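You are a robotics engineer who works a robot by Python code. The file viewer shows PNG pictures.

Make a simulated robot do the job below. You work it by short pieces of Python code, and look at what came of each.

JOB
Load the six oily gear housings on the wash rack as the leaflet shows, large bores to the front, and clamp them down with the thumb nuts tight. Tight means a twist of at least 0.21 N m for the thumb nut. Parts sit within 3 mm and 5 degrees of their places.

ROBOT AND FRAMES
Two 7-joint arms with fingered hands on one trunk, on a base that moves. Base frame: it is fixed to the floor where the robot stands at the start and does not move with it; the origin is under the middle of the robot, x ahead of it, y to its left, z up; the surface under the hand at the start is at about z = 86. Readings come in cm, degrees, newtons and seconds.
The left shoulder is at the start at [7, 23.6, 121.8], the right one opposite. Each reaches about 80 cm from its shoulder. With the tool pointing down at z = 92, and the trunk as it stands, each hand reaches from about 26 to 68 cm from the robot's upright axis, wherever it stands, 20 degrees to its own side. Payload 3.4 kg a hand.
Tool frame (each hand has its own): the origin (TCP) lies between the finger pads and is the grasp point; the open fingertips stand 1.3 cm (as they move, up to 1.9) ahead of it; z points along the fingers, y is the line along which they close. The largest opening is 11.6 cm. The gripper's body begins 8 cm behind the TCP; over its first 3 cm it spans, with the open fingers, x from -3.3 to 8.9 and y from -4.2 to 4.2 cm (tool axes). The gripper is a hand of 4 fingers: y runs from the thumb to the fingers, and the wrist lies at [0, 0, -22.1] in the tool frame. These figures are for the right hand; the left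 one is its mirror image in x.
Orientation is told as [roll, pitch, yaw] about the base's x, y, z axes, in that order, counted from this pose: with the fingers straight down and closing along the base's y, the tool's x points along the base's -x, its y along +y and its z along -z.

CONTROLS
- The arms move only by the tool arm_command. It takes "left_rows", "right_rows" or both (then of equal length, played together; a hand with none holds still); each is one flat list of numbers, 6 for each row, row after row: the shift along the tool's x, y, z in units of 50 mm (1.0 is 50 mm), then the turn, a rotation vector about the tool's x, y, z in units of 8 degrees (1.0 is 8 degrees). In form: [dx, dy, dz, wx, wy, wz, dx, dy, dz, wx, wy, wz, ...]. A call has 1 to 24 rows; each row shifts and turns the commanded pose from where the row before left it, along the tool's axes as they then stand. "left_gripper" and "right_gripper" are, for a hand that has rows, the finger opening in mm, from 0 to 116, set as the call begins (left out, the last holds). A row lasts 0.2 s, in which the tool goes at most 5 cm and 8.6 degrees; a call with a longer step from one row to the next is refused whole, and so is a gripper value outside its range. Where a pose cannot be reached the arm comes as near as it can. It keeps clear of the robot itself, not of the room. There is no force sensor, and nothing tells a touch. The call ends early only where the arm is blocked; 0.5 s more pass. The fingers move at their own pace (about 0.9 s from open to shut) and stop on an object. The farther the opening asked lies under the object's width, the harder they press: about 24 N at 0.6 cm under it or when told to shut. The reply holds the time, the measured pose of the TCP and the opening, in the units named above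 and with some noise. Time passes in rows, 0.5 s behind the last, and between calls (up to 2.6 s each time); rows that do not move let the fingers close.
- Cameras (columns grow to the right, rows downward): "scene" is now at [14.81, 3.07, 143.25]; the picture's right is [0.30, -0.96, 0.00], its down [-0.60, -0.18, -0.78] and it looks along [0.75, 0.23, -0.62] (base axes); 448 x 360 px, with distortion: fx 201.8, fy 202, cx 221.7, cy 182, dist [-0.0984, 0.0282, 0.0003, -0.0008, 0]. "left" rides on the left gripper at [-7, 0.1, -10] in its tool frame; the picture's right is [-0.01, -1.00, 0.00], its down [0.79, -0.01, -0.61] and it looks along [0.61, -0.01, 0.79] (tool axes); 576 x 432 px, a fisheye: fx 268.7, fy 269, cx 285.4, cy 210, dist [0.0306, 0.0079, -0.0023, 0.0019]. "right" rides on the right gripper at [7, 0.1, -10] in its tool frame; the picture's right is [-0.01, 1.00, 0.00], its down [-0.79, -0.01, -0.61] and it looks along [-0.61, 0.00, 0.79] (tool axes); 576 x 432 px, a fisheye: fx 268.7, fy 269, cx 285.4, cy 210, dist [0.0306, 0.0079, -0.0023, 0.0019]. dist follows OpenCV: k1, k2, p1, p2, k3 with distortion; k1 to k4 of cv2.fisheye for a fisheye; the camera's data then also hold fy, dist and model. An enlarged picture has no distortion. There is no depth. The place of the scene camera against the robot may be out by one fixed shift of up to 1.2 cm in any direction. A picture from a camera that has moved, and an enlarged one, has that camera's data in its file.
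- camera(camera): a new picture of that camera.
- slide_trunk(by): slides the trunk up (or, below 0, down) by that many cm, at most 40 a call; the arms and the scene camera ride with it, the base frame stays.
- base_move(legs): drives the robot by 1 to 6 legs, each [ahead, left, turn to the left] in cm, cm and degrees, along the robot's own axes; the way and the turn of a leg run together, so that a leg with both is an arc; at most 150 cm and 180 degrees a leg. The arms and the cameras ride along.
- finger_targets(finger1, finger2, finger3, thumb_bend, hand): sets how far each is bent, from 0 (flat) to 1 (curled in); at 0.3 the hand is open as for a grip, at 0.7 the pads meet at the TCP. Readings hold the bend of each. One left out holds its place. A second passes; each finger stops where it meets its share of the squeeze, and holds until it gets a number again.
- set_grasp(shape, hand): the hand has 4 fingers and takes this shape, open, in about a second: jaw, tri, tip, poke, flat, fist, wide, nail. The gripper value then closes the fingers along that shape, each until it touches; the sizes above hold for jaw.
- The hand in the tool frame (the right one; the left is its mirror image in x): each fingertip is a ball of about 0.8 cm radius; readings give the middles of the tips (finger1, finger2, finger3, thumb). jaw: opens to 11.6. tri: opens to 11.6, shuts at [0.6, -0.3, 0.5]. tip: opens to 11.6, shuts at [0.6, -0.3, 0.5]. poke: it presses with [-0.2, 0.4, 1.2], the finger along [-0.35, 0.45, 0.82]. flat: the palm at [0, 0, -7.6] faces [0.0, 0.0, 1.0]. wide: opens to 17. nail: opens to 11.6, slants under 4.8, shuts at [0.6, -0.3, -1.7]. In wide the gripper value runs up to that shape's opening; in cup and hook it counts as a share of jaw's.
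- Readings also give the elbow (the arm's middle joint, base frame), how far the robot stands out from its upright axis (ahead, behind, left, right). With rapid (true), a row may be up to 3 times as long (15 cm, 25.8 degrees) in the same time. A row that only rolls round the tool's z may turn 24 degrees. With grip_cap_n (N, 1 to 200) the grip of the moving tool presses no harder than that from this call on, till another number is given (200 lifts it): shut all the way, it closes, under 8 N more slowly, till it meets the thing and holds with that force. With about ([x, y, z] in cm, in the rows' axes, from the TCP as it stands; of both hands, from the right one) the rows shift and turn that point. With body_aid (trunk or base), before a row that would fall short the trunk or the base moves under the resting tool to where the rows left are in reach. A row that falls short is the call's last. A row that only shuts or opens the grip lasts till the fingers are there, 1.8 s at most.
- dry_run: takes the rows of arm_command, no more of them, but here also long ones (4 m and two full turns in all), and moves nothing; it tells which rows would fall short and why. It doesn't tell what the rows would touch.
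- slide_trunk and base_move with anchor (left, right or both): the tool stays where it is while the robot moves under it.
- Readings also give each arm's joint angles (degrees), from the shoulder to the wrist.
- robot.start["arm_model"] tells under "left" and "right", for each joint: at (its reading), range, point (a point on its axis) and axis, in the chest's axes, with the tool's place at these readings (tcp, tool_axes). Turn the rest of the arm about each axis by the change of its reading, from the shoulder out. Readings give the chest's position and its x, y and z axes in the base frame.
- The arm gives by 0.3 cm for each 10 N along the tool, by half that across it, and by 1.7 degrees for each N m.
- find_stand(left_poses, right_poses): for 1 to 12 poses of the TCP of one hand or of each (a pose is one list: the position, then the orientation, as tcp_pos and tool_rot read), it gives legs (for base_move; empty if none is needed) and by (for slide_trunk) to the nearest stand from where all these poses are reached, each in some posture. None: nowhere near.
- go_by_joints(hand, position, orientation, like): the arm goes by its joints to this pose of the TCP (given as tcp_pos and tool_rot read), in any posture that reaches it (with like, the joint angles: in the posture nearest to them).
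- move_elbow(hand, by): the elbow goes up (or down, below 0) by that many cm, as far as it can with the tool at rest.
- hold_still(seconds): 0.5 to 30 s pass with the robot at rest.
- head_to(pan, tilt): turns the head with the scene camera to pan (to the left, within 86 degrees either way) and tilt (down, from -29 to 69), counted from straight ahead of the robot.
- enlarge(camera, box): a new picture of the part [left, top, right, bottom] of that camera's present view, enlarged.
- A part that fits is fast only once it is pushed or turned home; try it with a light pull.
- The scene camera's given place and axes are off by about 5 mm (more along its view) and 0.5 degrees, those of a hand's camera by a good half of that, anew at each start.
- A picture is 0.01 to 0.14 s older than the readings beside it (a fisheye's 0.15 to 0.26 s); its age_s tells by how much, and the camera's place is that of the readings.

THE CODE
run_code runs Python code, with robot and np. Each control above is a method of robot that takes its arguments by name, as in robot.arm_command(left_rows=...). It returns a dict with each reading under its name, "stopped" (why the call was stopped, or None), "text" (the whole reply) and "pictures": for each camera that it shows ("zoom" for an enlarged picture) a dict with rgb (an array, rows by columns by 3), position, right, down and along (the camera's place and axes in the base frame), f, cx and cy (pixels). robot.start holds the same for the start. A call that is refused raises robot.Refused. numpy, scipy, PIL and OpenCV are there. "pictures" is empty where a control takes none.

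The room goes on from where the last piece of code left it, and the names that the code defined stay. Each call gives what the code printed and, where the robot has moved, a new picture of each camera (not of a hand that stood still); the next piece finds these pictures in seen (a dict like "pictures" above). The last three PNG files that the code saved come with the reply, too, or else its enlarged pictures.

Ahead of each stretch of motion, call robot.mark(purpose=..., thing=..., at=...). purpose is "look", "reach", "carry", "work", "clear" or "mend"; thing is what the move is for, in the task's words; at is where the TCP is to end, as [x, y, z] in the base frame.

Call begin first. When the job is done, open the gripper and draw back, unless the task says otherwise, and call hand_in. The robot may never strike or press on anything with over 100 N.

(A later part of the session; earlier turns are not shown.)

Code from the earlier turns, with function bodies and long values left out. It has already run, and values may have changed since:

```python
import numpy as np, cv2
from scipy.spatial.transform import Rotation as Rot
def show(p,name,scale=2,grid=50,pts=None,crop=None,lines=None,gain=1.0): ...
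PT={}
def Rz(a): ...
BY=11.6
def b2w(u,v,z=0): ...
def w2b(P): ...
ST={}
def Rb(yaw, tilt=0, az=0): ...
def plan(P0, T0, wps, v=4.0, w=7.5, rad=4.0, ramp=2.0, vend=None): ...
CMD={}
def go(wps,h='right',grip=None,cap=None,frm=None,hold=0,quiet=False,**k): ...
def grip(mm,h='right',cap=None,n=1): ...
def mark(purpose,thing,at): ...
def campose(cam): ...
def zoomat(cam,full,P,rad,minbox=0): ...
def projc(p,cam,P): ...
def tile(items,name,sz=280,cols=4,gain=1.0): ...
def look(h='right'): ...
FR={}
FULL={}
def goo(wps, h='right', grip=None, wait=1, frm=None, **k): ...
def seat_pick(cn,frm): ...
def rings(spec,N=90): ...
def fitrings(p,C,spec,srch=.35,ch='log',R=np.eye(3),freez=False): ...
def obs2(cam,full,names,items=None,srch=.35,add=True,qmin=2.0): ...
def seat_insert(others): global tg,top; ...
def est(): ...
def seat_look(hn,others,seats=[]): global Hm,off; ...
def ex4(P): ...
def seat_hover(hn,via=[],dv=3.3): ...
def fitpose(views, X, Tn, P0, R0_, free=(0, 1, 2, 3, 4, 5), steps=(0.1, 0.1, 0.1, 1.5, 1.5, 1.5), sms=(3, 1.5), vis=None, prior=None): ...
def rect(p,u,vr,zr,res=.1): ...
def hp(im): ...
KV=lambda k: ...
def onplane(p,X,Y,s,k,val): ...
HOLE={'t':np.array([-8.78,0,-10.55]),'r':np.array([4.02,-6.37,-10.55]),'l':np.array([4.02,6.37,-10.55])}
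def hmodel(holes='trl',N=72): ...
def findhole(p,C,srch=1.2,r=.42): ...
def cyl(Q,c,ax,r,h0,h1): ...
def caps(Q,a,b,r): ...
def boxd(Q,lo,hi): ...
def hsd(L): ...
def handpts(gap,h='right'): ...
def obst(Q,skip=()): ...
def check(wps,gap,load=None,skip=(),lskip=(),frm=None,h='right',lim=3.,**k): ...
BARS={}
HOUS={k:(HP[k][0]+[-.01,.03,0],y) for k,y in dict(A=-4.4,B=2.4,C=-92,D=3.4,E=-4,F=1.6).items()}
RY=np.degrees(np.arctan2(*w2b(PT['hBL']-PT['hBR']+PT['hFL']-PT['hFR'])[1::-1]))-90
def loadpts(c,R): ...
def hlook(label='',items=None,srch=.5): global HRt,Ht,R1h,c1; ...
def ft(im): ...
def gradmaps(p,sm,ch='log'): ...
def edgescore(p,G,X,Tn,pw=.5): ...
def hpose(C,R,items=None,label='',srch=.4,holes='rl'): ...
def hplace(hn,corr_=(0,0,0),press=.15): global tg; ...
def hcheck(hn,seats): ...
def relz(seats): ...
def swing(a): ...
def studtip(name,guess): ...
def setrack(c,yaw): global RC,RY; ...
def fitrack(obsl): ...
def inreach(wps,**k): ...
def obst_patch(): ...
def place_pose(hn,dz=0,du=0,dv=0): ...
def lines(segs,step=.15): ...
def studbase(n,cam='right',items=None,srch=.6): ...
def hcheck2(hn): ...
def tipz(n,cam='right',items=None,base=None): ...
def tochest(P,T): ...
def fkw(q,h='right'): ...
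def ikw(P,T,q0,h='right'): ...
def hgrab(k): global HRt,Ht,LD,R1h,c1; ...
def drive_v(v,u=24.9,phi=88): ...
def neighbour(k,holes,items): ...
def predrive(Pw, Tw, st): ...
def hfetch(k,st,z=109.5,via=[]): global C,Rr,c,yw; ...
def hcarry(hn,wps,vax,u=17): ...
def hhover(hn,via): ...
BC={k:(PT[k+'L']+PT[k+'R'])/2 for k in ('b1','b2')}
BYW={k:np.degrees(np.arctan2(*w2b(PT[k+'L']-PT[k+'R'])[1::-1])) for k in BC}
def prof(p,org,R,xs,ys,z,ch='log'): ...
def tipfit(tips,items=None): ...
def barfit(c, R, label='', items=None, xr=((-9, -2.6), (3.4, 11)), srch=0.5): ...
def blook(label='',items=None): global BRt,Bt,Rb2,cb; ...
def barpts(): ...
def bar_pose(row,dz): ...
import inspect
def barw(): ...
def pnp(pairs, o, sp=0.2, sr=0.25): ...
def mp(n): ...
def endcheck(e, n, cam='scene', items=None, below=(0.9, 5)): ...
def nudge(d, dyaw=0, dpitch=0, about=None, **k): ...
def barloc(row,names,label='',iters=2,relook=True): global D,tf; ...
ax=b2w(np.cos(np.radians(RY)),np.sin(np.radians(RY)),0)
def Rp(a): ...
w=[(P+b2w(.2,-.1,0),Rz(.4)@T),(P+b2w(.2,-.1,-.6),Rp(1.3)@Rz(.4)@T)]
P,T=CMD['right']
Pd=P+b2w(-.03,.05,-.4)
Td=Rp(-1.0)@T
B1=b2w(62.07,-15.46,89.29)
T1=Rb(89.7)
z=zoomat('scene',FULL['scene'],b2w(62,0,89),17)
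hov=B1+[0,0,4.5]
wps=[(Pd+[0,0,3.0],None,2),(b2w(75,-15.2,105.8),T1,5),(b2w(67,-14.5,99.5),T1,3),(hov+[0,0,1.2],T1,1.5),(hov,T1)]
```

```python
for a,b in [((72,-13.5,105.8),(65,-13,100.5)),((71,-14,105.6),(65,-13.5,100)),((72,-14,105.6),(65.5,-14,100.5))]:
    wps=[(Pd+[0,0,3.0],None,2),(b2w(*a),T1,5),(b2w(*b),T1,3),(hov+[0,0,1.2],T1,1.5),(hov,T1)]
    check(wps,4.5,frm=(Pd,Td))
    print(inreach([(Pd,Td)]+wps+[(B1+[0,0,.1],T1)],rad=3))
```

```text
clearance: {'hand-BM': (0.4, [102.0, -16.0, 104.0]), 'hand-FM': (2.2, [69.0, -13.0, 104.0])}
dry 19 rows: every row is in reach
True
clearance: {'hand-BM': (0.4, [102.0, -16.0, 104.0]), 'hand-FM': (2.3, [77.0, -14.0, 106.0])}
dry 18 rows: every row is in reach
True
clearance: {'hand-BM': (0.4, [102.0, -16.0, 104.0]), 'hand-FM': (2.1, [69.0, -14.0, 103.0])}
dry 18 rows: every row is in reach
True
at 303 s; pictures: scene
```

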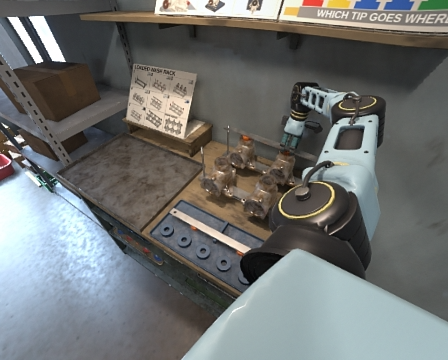

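```python
mark('carry','clamp bar',Pd)
go([(Pd,Td)],frm=CMD['right'],v=.5)
mark('clear','clamp bar',Pd+[0,0,3])
grip(45)
FULL['scene']=campose('scene'); z=zoomat('scene',FULL['scene'],PT['tBL']+b2w(0,-14,-1.5),20); show(z,'b.png',2,gain=1.3)
print(ST['right_finger_gap'])
if ST['right_finger_gap']>3.8 and inreach(wps,rad=3):
    mark('reach','second clamp bar',hov)
    go(wps,frm=CMD['right'],rad=3)
    look(); items=[]
    cb,Rb2=barfit(B1,Rz(BY+89.7),'b1',items,srch=.8); print(w2b(cb))
    tile(items,'a.png',sz=450)
```

```text
2 rows; err [0.07 0.   0.12]
t=304.4 right tcp [102.88   5.24 103.78] bench [101.83 -15.55 103.78] rot [ 0.1 -0.4 88.1] gap 2.13 q [ 54  98 -76  47 -71  78  37] elbow [ 76. -31. 131.] chest z 130.31
gap 4.6 bend [0.54, 0.54, 0.54, 0.55] tips [[1.82, 3.08, 0.37], [-1.93, 3.07, 0.39], [-1.96, -3.06, 0.4], [1.78, -3.06, 0.49]]
4.6
dry 17 rows: every row is in reach
17 rows; err [ 0.3   0.18 -0.09]
t=311.3 right tcp [64.21 -2.48 93.7 ] bench [ 62.4  -15.34  93.7 ] rot [-0.1 -0.2 89.8] gap 4.59 q [  44  111  -90  142 -117   52  129] elbow [ 74. -35. 136.] chest z 130.27
b1 middle in tool [0.23 0.31 4.3 ] axis in tool (deg) [-0.12 -0.12] world yaw 89.65 pitch 0.26 scores 3.6 5.2
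[ 62.05 -15.51  89.4 ]
at 311 s; pictures: scene, right, b.png, a.png
```

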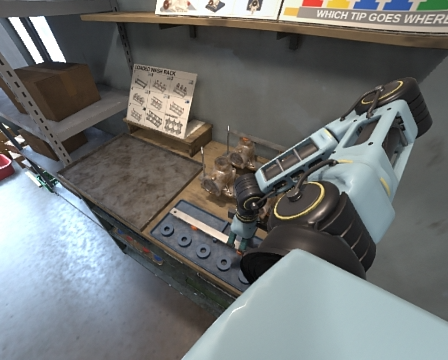

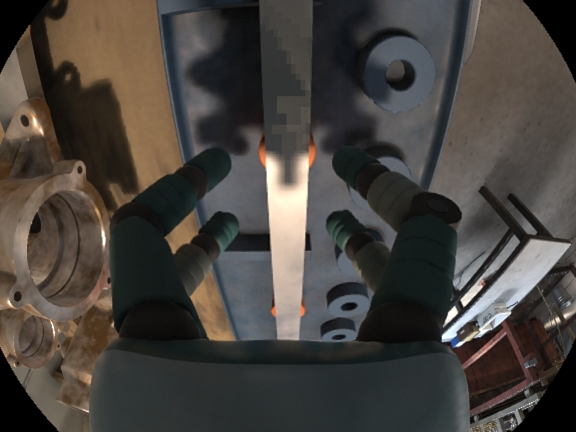

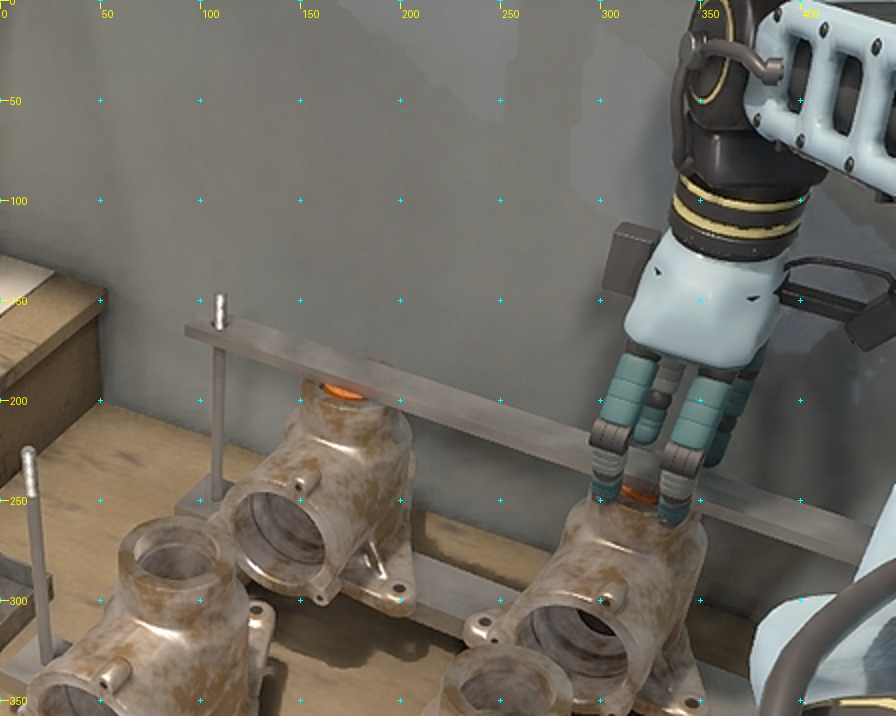

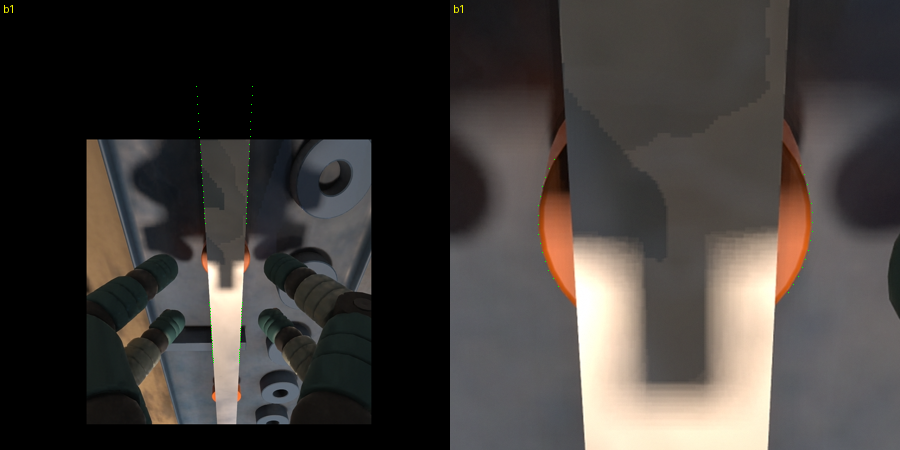

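```python
BARS['B']=(np.r_[PT['tBL'][:2],103.0],np.r_[PT['tBR'][:2],103.0])
P,T=FR['right']; Tg=Rb(89.65); Pg=cb-Tg@np.array([-.07,.06,-.05])
mark('reach','second clamp bar',Pg)
go([(Pg,Tg)],frm=FR['right'],v=2)
grip(0,cap=200)
if 1.8<ST['right_finger_gap']<2.9:
    mark('carry','second clamp bar',Pg+[0,0,2.5])
    go([(CMD['right'][0]+[0,0,2.5],Tg)],frm=CMD['right'],v=1.5)
    Bt=np.array([-.07,.1,-.05]); BRt=Tg.T@Rz(BY+89.65)
    items=[]; blook('b1 held',items); tile(items,'a.png',sz=400)
    Pf,Tf=bar_pose('F',.7)
    wps=[(b2w(65,-14.3,99.5),None,3),(b2w(70,-14.3,106.5),Tf,3),(Pf+b2w(-3.5,0,.8),Tf,2),(Pf,Tf)]
    check(wps,2.1,load=barpts(),frm=CMD['right'],rad=3); inreach(wps,rad=3)
```

```text
5 rows; err [-0.25 -0.1   0.13]
t=312.8 right tcp [63.72 -2.87 89.48] bench [ 61.84 -15.62  89.48] rot [-0.1 -0.2 89.8] gap 4.59 q [  41  104  -94  137 -126   49  135] elbow [ 75. -33. 133.] chest z 130.27
gap 2.37 bend [0.64, 0.64, 0.63, 0.61] tips [[1.97, 1.68, 0.4], [-1.88, 1.72, 0.43], [-1.91, -1.94, 0.44], [1.83, -1.91, 0.38]]
4 rows; err [-0.12 -0.17 -0.02]
t=316.3 right tcp [63.85 -2.94 91.83] bench [ 61.95 -15.72  91.83] rot [ 0.   0.  89.9] gap 2.37 q [  42  108  -91  140 -122   51  132] elbow [ 75. -34. 135.] chest z 130.22
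b1 held middle in tool [-0.03 -0.04  0.07] axis in tool (deg) [-0.16  0.26] world yaw 89.53 pitch -0.23 scores 3.1 4.1
clearance: {'hand-FM': (3.0, [82.0, -14.0, 106.0]), 'hand-kit': (1.4, [62.0, -16.0, 92.0]), 'load-studFL': (0.6, [81.0, -14.0, 107.0]), 'load-studFR': (0.6, [81.0, -14.0, 107.0]), 'load-FR': (2.4, [82.0, -14.0, 106.0]), 'load-FM': (2.4, [82.0, -14.0, 106.0]), 'load-FL': (2.4, [82.0, -14.0, 106.0]), 'load-kit': (0.8, [62.0, -16.0, 92.0])}
dry 13 rows: every row is in reach
at 316 s; pictures: scene, right, a.png
```

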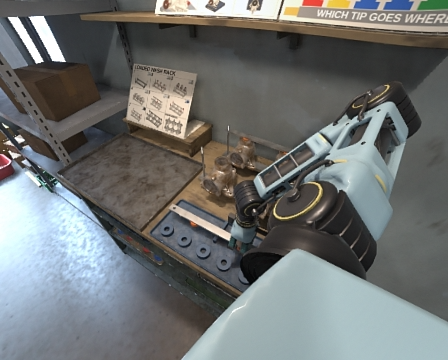

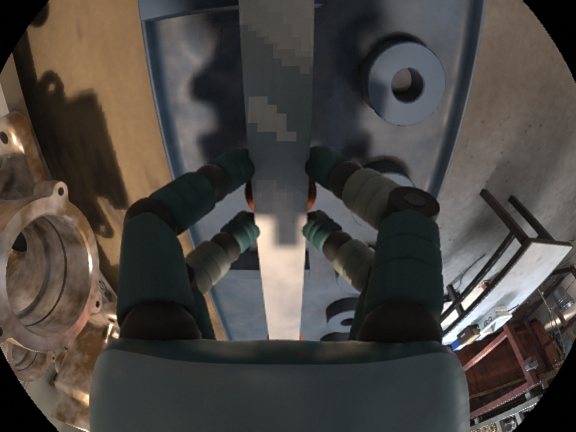

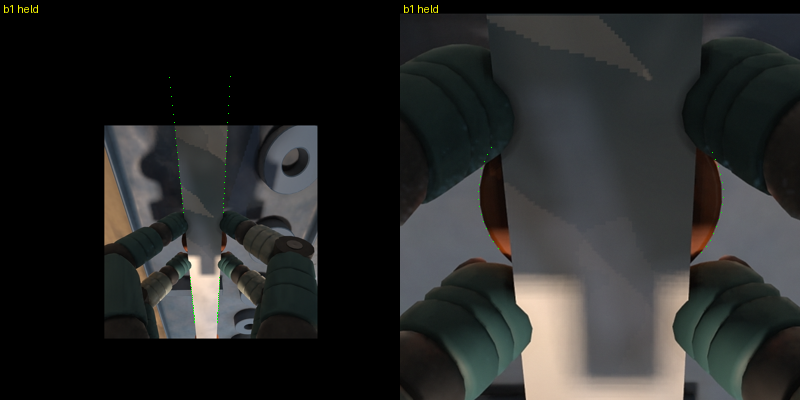

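```python
Pf,Tf=bar_pose('F',.9); Pf=Pf+b2w(-.15,-.05,0)
wps=[(b2w(65,-14.3,99.5),None,3),(b2w(70,-14.3,106.8),Tf,3),(Pf+b2w(-3.5,0,.8),Tf,2),(Pf,Tf)]
if inreach(wps,rad=3):
    mark('carry','second clamp bar',Pf)
    go(wps,frm=CMD['right'],rad=3)
    blook('b1')
    vis=[]
    for k in HOUS:
        for hk in list(HOLE)+['']:
            u,v=projc(FULL['right'],'right',[mp(k+hk)])[0]
            if 10<u<566 and 8<v<340: vis.append(k+hk); print(k+hk,int(u),int(v),end='; ')
```

```text
dry 13 rows: every row is in reach
13 rows; err [-0.19 -0.08  0.04]
t=320.3 right tcp [ 83.21   2.31 106.74] bench [ 81.97 -14.47 106.74] rot [ 0.   0.  87.3] gap 2.37 q [ 56 127 -76 113 -77  70  77] elbow [ 71. -42. 139.] chest z 130.52
b1 middle in tool [-0.05 -0.05  0.12] axis in tool (deg) [-0.14  0.12] world yaw 87.17 pitch 0.07 scores 3.3 3.1
BMt 52 134; BMr 148 172; BMl 120 60; BM 41 173; BLt 103 244; BLr 186 275; BLl 161 211; BL 122 307; FMt 192 113; FMr 319 167; FMl 325 41; FM 278 157; FLt 219 247; FLr 311 277; FLl 316 209; FL 283 317;
at 320 s; pictures: scene, right, 888_zoom.png, 889_zoom.png
```

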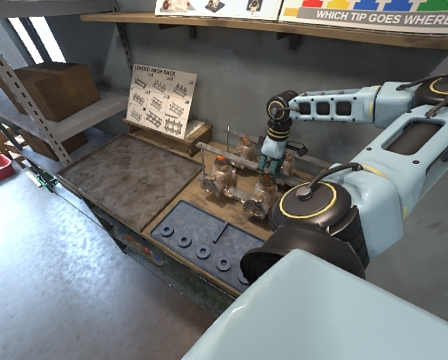

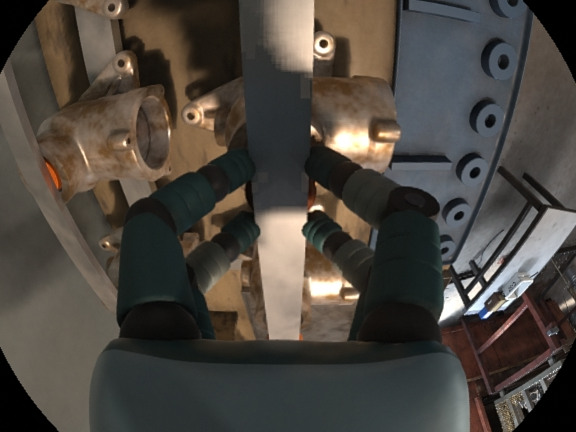

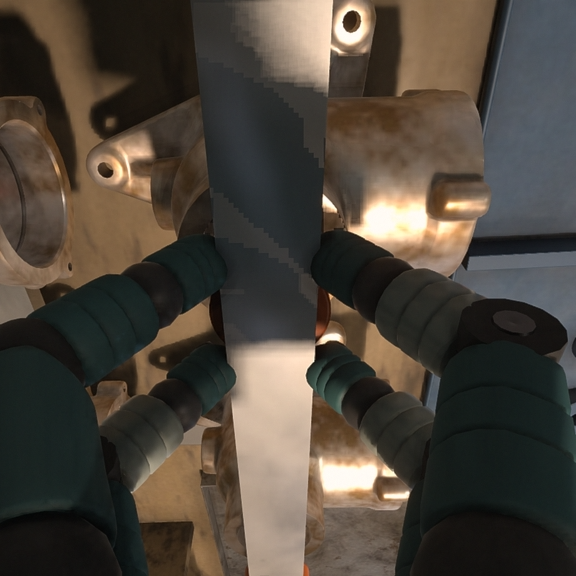

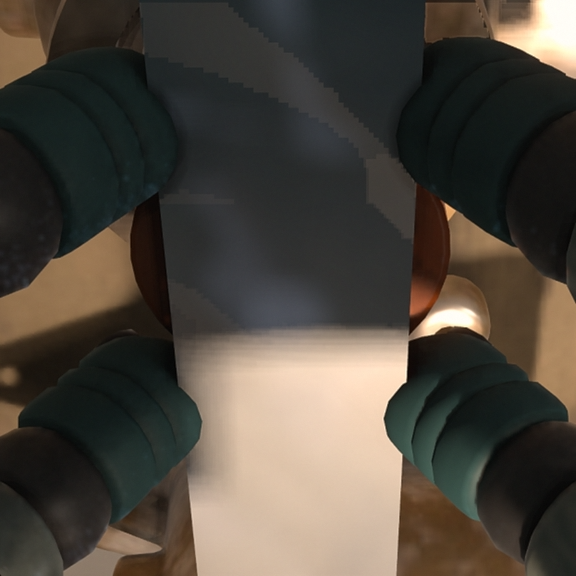

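```python
NF=['FMt','FMl','BMl','BLt','BRr','FL']
e,out,items=barloc('F',NF,relook=False)
o_,s_=endcheck(e[0],'FL',items=items,below=(1.2,4)); print('hand camera says',b2w(*out[0])@s_)
tile(items,'a.png',sz=300,cols=4,gain=1.3)
FULL['left']=campose('left'); print(w2b(FULL['left']['position']),projc(FULL['left'],'left',[PT['tFR'],e[2]]))
z=zoomat('left',FULL['left'],PT['tFR'],7); show(z,'b.png',1.5,gain=1.3)
```

```text
shift [-0.14 -0.08 -0.04] turn [-0.32 -0.07 -0.16] sd [0.09 0.1  0.08 0.19 0.16 0.1 ]
res [0.07 0.05 0.05 0.02 0.02 0.04]
FMt [ 0.07 -0.02] 3.3; FMl [ 0.05 -0.01] 4.9; BMl [-0.06 -0.01] 2.7; BLt [-0.03 -0.01] 2.8; BRr [-0.01  0.02] 2.5; FL [0.   0.07] 1.0; shift [-0.14 -0.07 -0.04] turn [-0.33 -0.08 -0.16] sd [0.09 0.1  0.08 0.19 0.16 0.1 ]
res [0.07 0.05 0.05 0.02 0.02 0.04]
L hole minus stud (bench) [-0.14 -0.01  1.32]
M hole minus stud (bench) [-0.3   0.02  1.44]
R hole minus stud (bench) [-0.46  0.05  1.56]
FL sight az 37.4 right dir [ 0.61 -0.79  0.  ] stud side -0.07 hole side -0.15 -> hole right of stud -0.08 hole along (at assumed z) -0.17 scores 2.9 2.4
hand camera says -0.07717114629679794
[ -5.42  19.3  130.39] [[556.46 308.87]
 [558.51 312.32]]
at 320 s; pictures: a.png, b.png
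```

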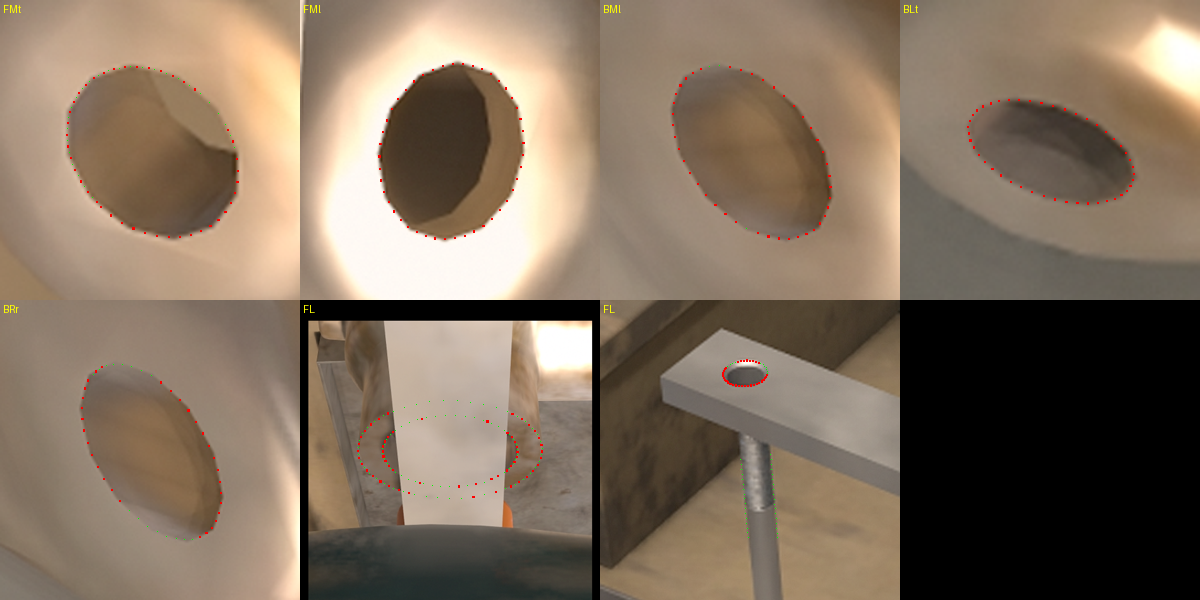

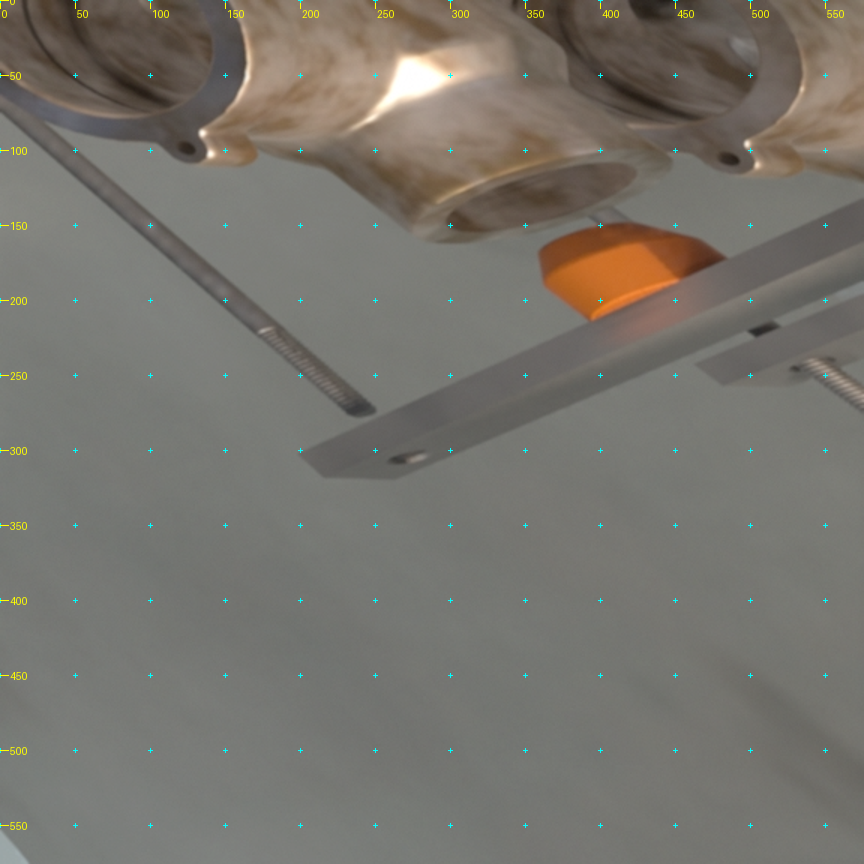

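```python
mark('carry','second clamp bar',CMD['right'][0]+b2w(.3,-.02,-.3))
nudge((.3,-.02,-.3),dyaw=.35,dpitch=.1)
e,out,items=barloc('F',NF)
items=[]
o_,s_=endcheck(e[0],'FL',items=items,below=(1.2,4)); print('hand camera says',b2w(*out[0])@s_)
tile(items,'a.png',sz=400,cols=4,gain=1.3)
FULL['left']=campose('left')
z=zoomat('left',FULL['left'],PT['tFR']+[0,0,-1],5); show(z,'b.png',1.5,gain=1.3)
```

```text
1 rows; err [-0.12 -0.07 -0.05]
t=320.9 right tcp [ 83.58   2.36 106.35] bench [ 82.35 -14.49 106.35] rot [ 0.2  0.  87.8] gap 2.37 q [ 56 126 -77 112 -77  69  76] elbow [ 72. -41. 139.] chest z 130.52
 middle in tool [-0.04 -0.04  0.11] axis in tool (deg) [-0.11  0.14] world yaw 87.75 pitch -0.10 scores 3.3 2.9
shift [-0.16  0.07  0.08] turn [-0.16 -0.1  -0.34] sd [0.09 0.09 0.08 0.17 0.16 0.11]
res [0.08 0.07 0.06 0.03 0.03 0.03]
FMt [ 0.07 -0.02] 3.3; FMl [ 0.07 -0.03] 4.9; BMl [-0.07 -0.02] 2.7; BLt [-0.03  0.01] 2.8; BRr [-0.02  0.02] 2.4; FL [-0.   0.1] 1.0; shift [-0.16  0.07  0.07] turn [-0.17 -0.12 -0.34] sd [0.09 0.09 0.08 0.17 0.16 0.11]
res [0.08 0.08 0.06 0.03 0.03 0.04]
L hole minus stud (bench) [-0.13 -0.11  1.11]
M hole minus stud (bench) [-0.09 -0.1   1.23]
R hole minus stud (bench) [-0.06 -0.08  1.36]
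FL sight az 37.5 right dir [ 0.61 -0.79  0.  ] stud side -0.07 hole side -0.05 -> hole right of stud 0.02 hole along (at assumed z) -0.23 scores 2.8 2.3
hand camera says 0.014201367247596486
at 321 s; pictures: scene, right, a.png, b.png
```

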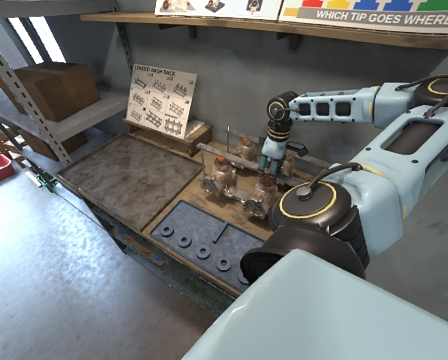

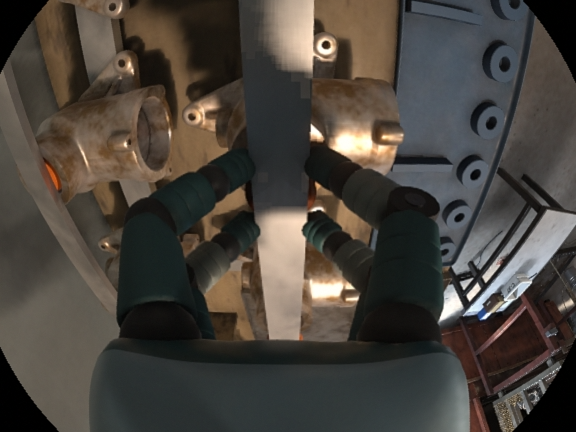

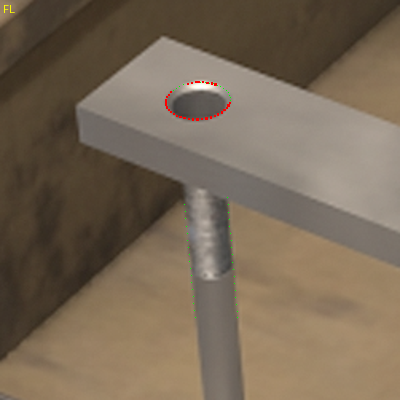

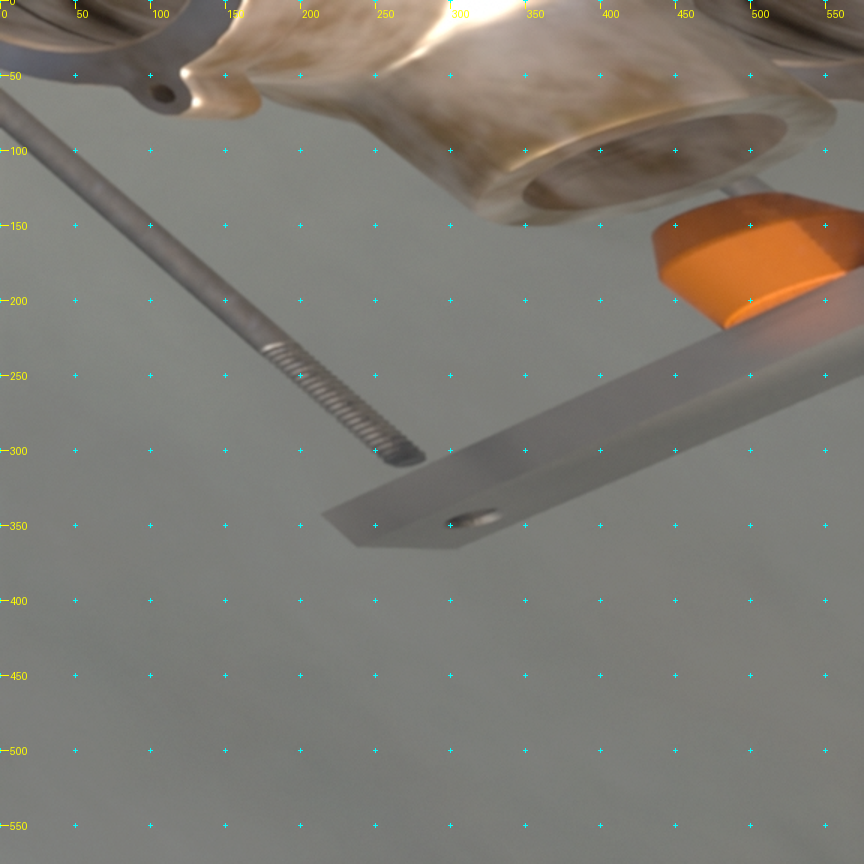

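```python
mark('carry','second clamp bar',CMD['right'][0]+b2w(.04,.04,-2.5))
nudge((.04,.04,-1.7),v=.7)
blook('entered')
pit=np.degrees(BRt[2,0])*np.sign(BRt[0,0]); print('pitch in tool',pit)
FULL['left']=campose('left')
z=zoomat('left',FULL['left'],PT['tFR']+[0,0,-1],7); show(z,'b.png',1.2,gain=1.3)
FULL['scene']=campose('scene'); z=zoomat('scene',FULL['scene'],PT['tFL']+b2w(0,-14,-1.5),20); show(z,'a.png',2,gain=1.3)
```

```text
5 rows; err [-0.19 -0.07 -0.07]
t=322.2 right tcp [ 83.54   2.41 104.63] bench [ 82.32 -14.44 104.63] rot [ 0.2  0.1 87.9] gap 2.43 q [ 57 125 -80 112 -79  67  77] elbow [ 72. -41. 138.] chest z 130.57
entered middle in tool [-0.07 -0.04  0.12] axis in tool (deg) [-0.23  2.25] world yaw 87.69 pitch -2.33 scores 3.3 2.9
pitch in tool -2.2544111790661296
at 322 s; pictures: scene, right, b.png, a.png
```

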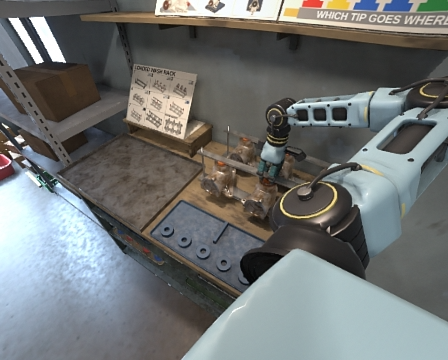

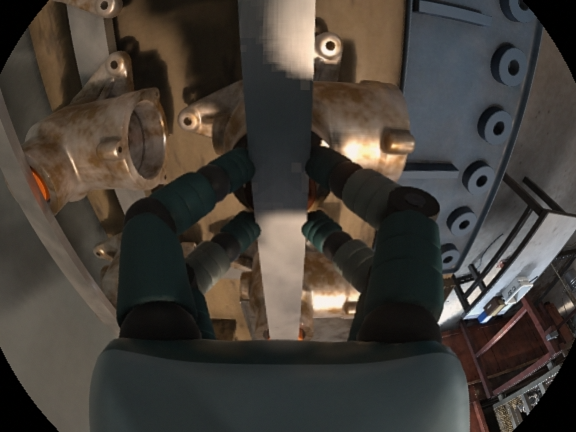

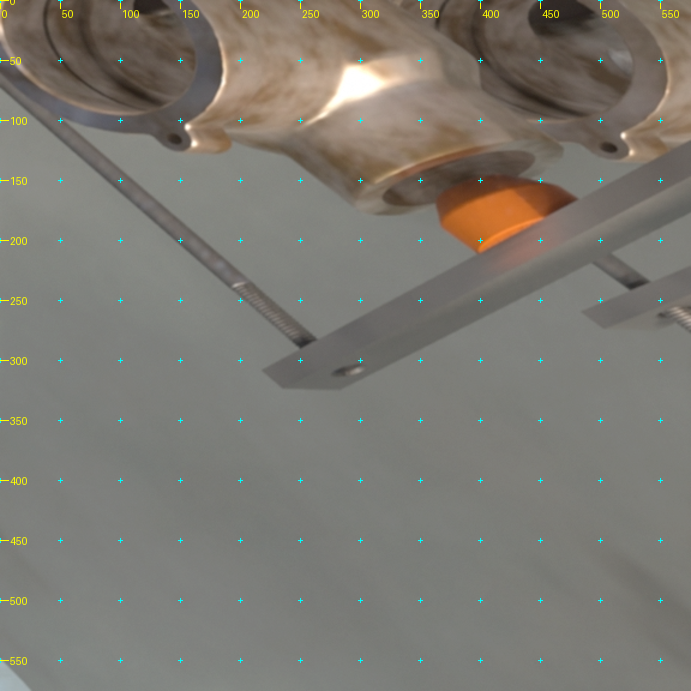

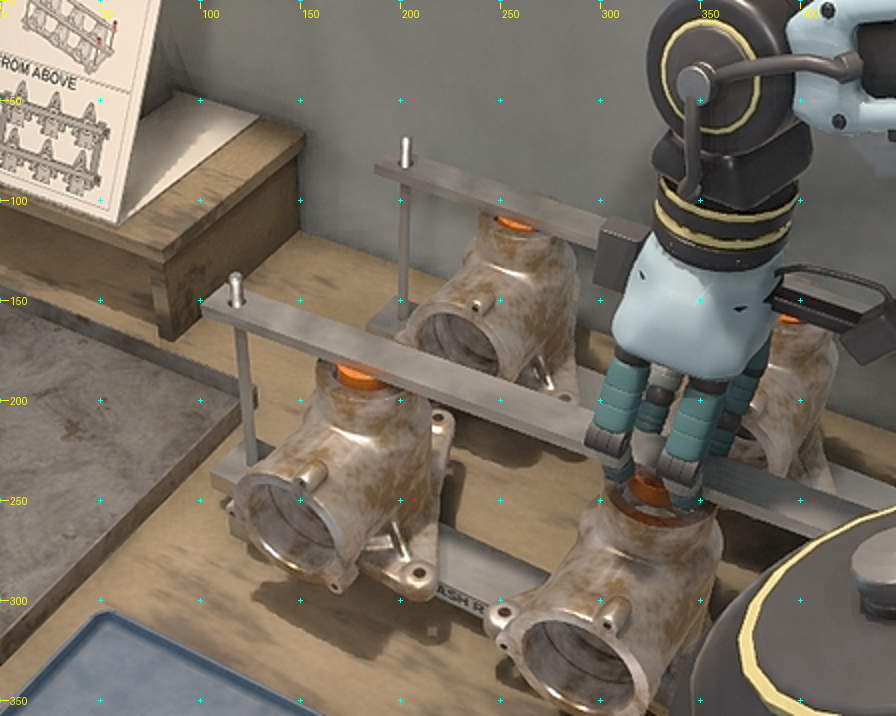

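```python
e,out,items=barloc('F',['FMt','FMl','BMl','BLt','BRr'],relook=False)
o_,s_=endcheck(e[0],'FL',items=items,below=(3,7))
FULL['left']=campose('left')
z=zoomat('left',FULL['left'],PT['tFR']+[0,0,-.5],3.5); show(z,'b.png',2,gain=1.3); zl=z
```

```text
shift [-0.05 -0.01  0.24] turn [-0.22  0.04 -0.23] sd [0.1  0.09 0.1  0.18 0.21 0.11]
res [0.07 0.03 0.06 0.03 0.03]
FMt [ 0.07 -0.01] 3.2; FMl [ 0.03 -0.02] 5.0; BMl [-0.06 -0.02] 2.7; BLt [0.01 0.05] 2.7; BRr [-0.03  0.01] 2.4; shift [-0.05 -0.01  0.24] turn [-0.22  0.04 -0.23] sd [0.1  0.09 0.1  0.18 0.21 0.11]
res [0.07 0.03 0.06 0.04 0.03]
L hole minus stud (bench) [-0.04 -0.03 -1.51]
M hole minus stud (bench) [ 0.02  0.01 -0.26]
R hole minus stud (bench) [0.07 0.06 0.99]
FL sight az 37.4 right dir [ 0.61 -0.79  0.  ] stud side -0.06 hole side -0.14 -> hole right of stud -0.08 hole along (at assumed z) -0.33 scores 2.1 2.0
at 322 s; pictures: b.png
```

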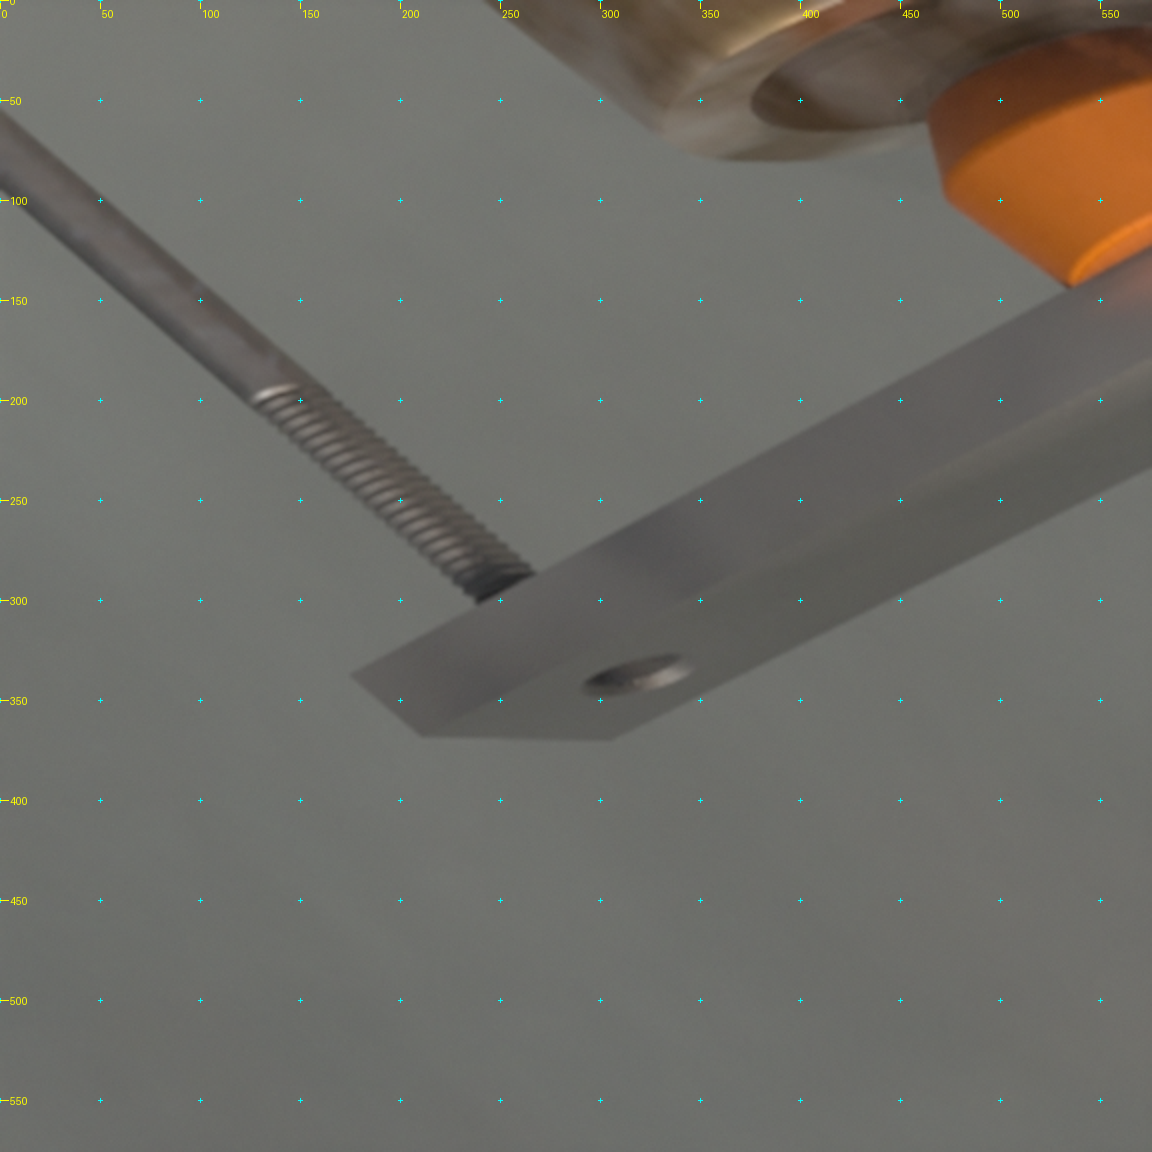

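```python
mark('mend','second clamp bar',CMD['right'][0]+b2w(-.1,-.13,-.2))
nudge((-.1,-.13,-.2),dyaw=-.22,v=.2)
blook('entered')
FULL['left']=campose('left')
z=zoomat('left',FULL['left'],PT['tFR']+[0,0,-.5],3.5); show(z,'b.png',1.5,gain=1.3)
```

```text
3 rows; err [-0.18  0.09  0.03]
t=323.1 right tcp [ 83.48   2.42 104.53] bench [ 82.26 -14.42 104.53] rot [ 0.3  0.  87.5] gap 2.43 q [ 57 125 -80 112 -79  67  77] elbow [ 72. -41. 138.] chest z 130.46
entered middle in tool [-0.09 -0.04  0.11] axis in tool (deg) [-0.17  2.87] world yaw 87.45 pitch -2.90 scores 3.3 2.9
at 323 s; pictures: scene, b.png
```

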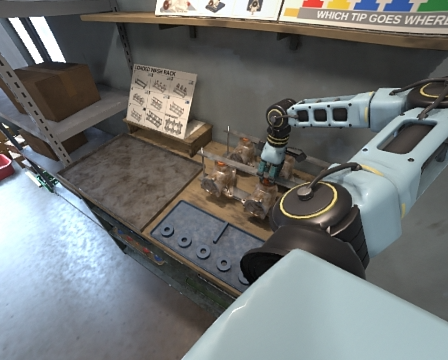

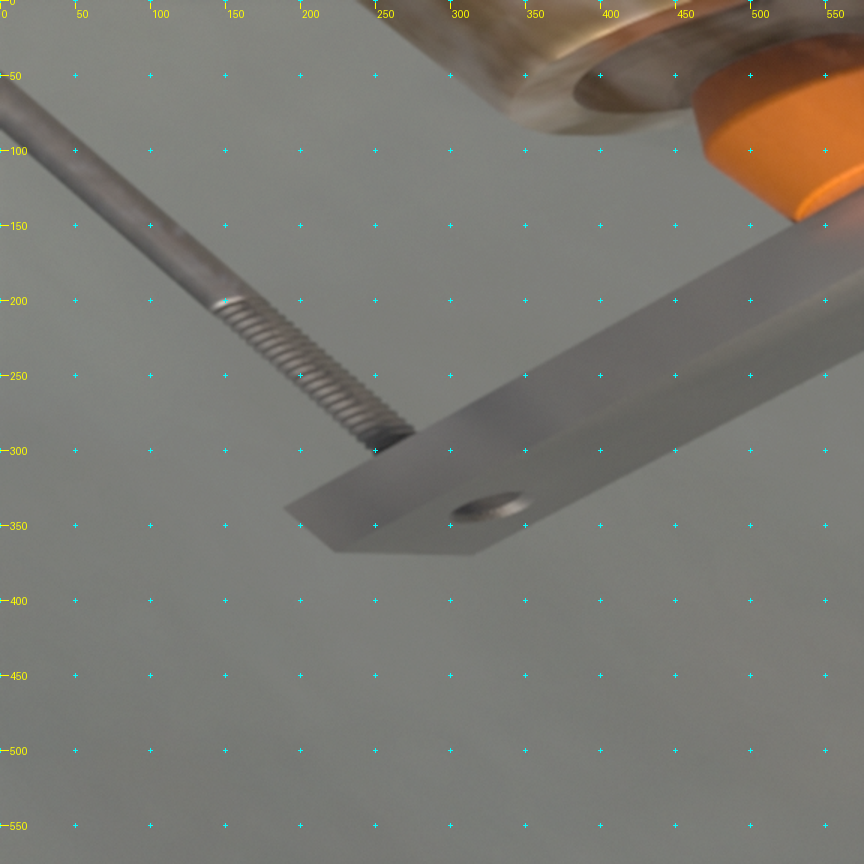

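```python
mark('mend','second clamp bar',CMD['right'][0]+b2w(-.13,-.12,0))
nudge((-.13,-.12,0),dyaw=-.3,v=.2)
blook('entered')
FULL['left']=campose('left')
z=zoomat('left',FULL['left'],PT['tFR']+[0,0,-.5],3.5); show(z,'b.png',1.5,gain=1.3)
```

```text
2 rows; err [-0.13 -0.05 -0.02]
t=323.8 right tcp [ 83.43   2.14 104.48] bench [ 82.16 -14.68 104.48] rot [ 0.2 -0.6 87.4] gap 2.43 q [ 57 126 -80 113 -79  66  77] elbow [ 72. -42. 139.] chest z 130.44
entered middle in tool [-0.07 -0.04  0.13] axis in tool (deg) [0.01 0.13] world yaw 87.42 pitch 0.33 scores 3.3 3.1
at 324 s; pictures: scene, b.png
```

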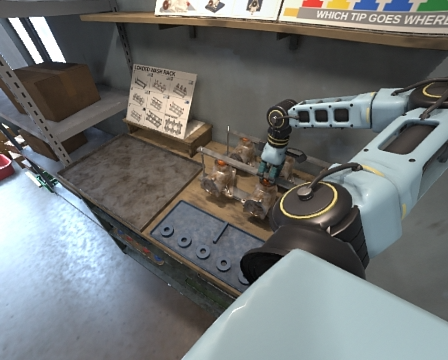

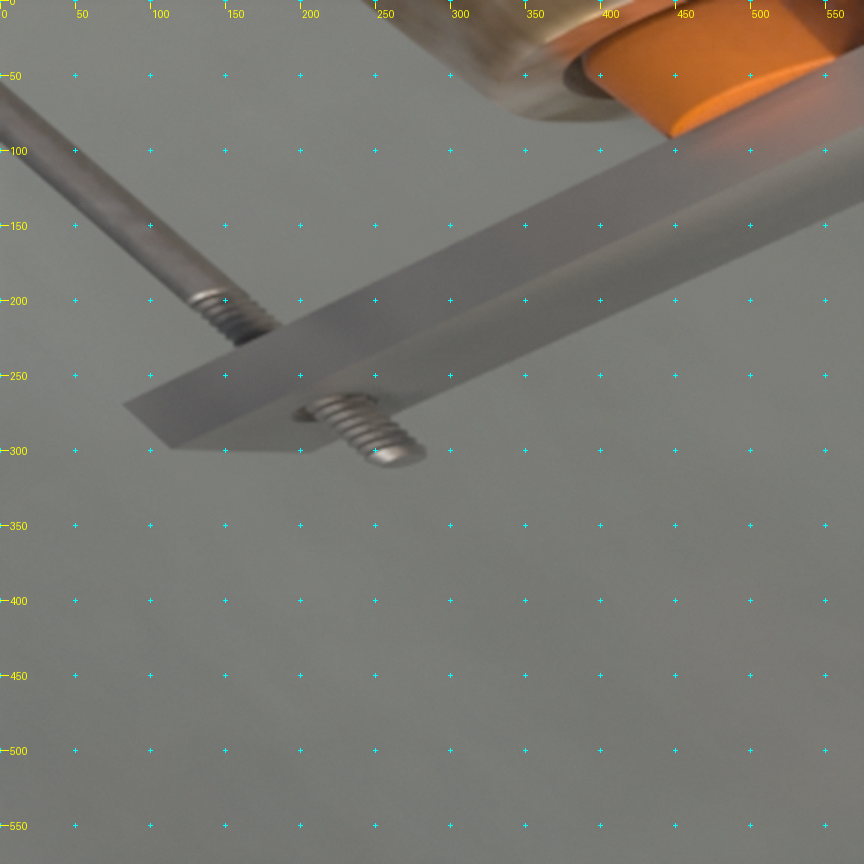

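```python
mark('carry','second clamp bar',CMD['right'][0]+b2w(.05,.1,-.8))
nudge((.05,.1,-.8),v=.6)
mark('clear','second clamp bar',CMD['right'][0])
grip(45)
BARS['F']=(np.r_[PT['tFL'][:2],103.0],np.r_[PT['tFR'][:2],103.0])
FULL['left']=campose('left')
z=zoomat('left',FULL['left'],PT['tFR']+b2w(4,2,-2),8); show(z,'b.png',1.5,gain=1.3)
FULL['scene']=campose('scene'); z=zoomat('scene',FULL['scene'],PT['tFL']+b2w(5,-5,-1.5),12); show(z,'a.png',2,gain=1.3)
```

```text
3 rows; err [-0.12 -0.1   0.11]
t=324.8 right tcp [ 83.46   2.19 103.81] bench [ 82.2  -14.64 103.81] rot [ 0.2 -0.5 87.4] gap 2.43 q [ 57 125 -81 112 -79  65  77] elbow [ 72. -41. 138.] chest z 130.44
gap 4.55 bend [0.55, 0.54, 0.55, 0.54] tips [[1.96, 3.01, 0.52], [-1.87, 3.08, 0.57], [-1.93, -3.0, 0.53], [1.74, -3.12, 0.4]]
at 327 s; pictures: scene, right, b.png, a.png
```

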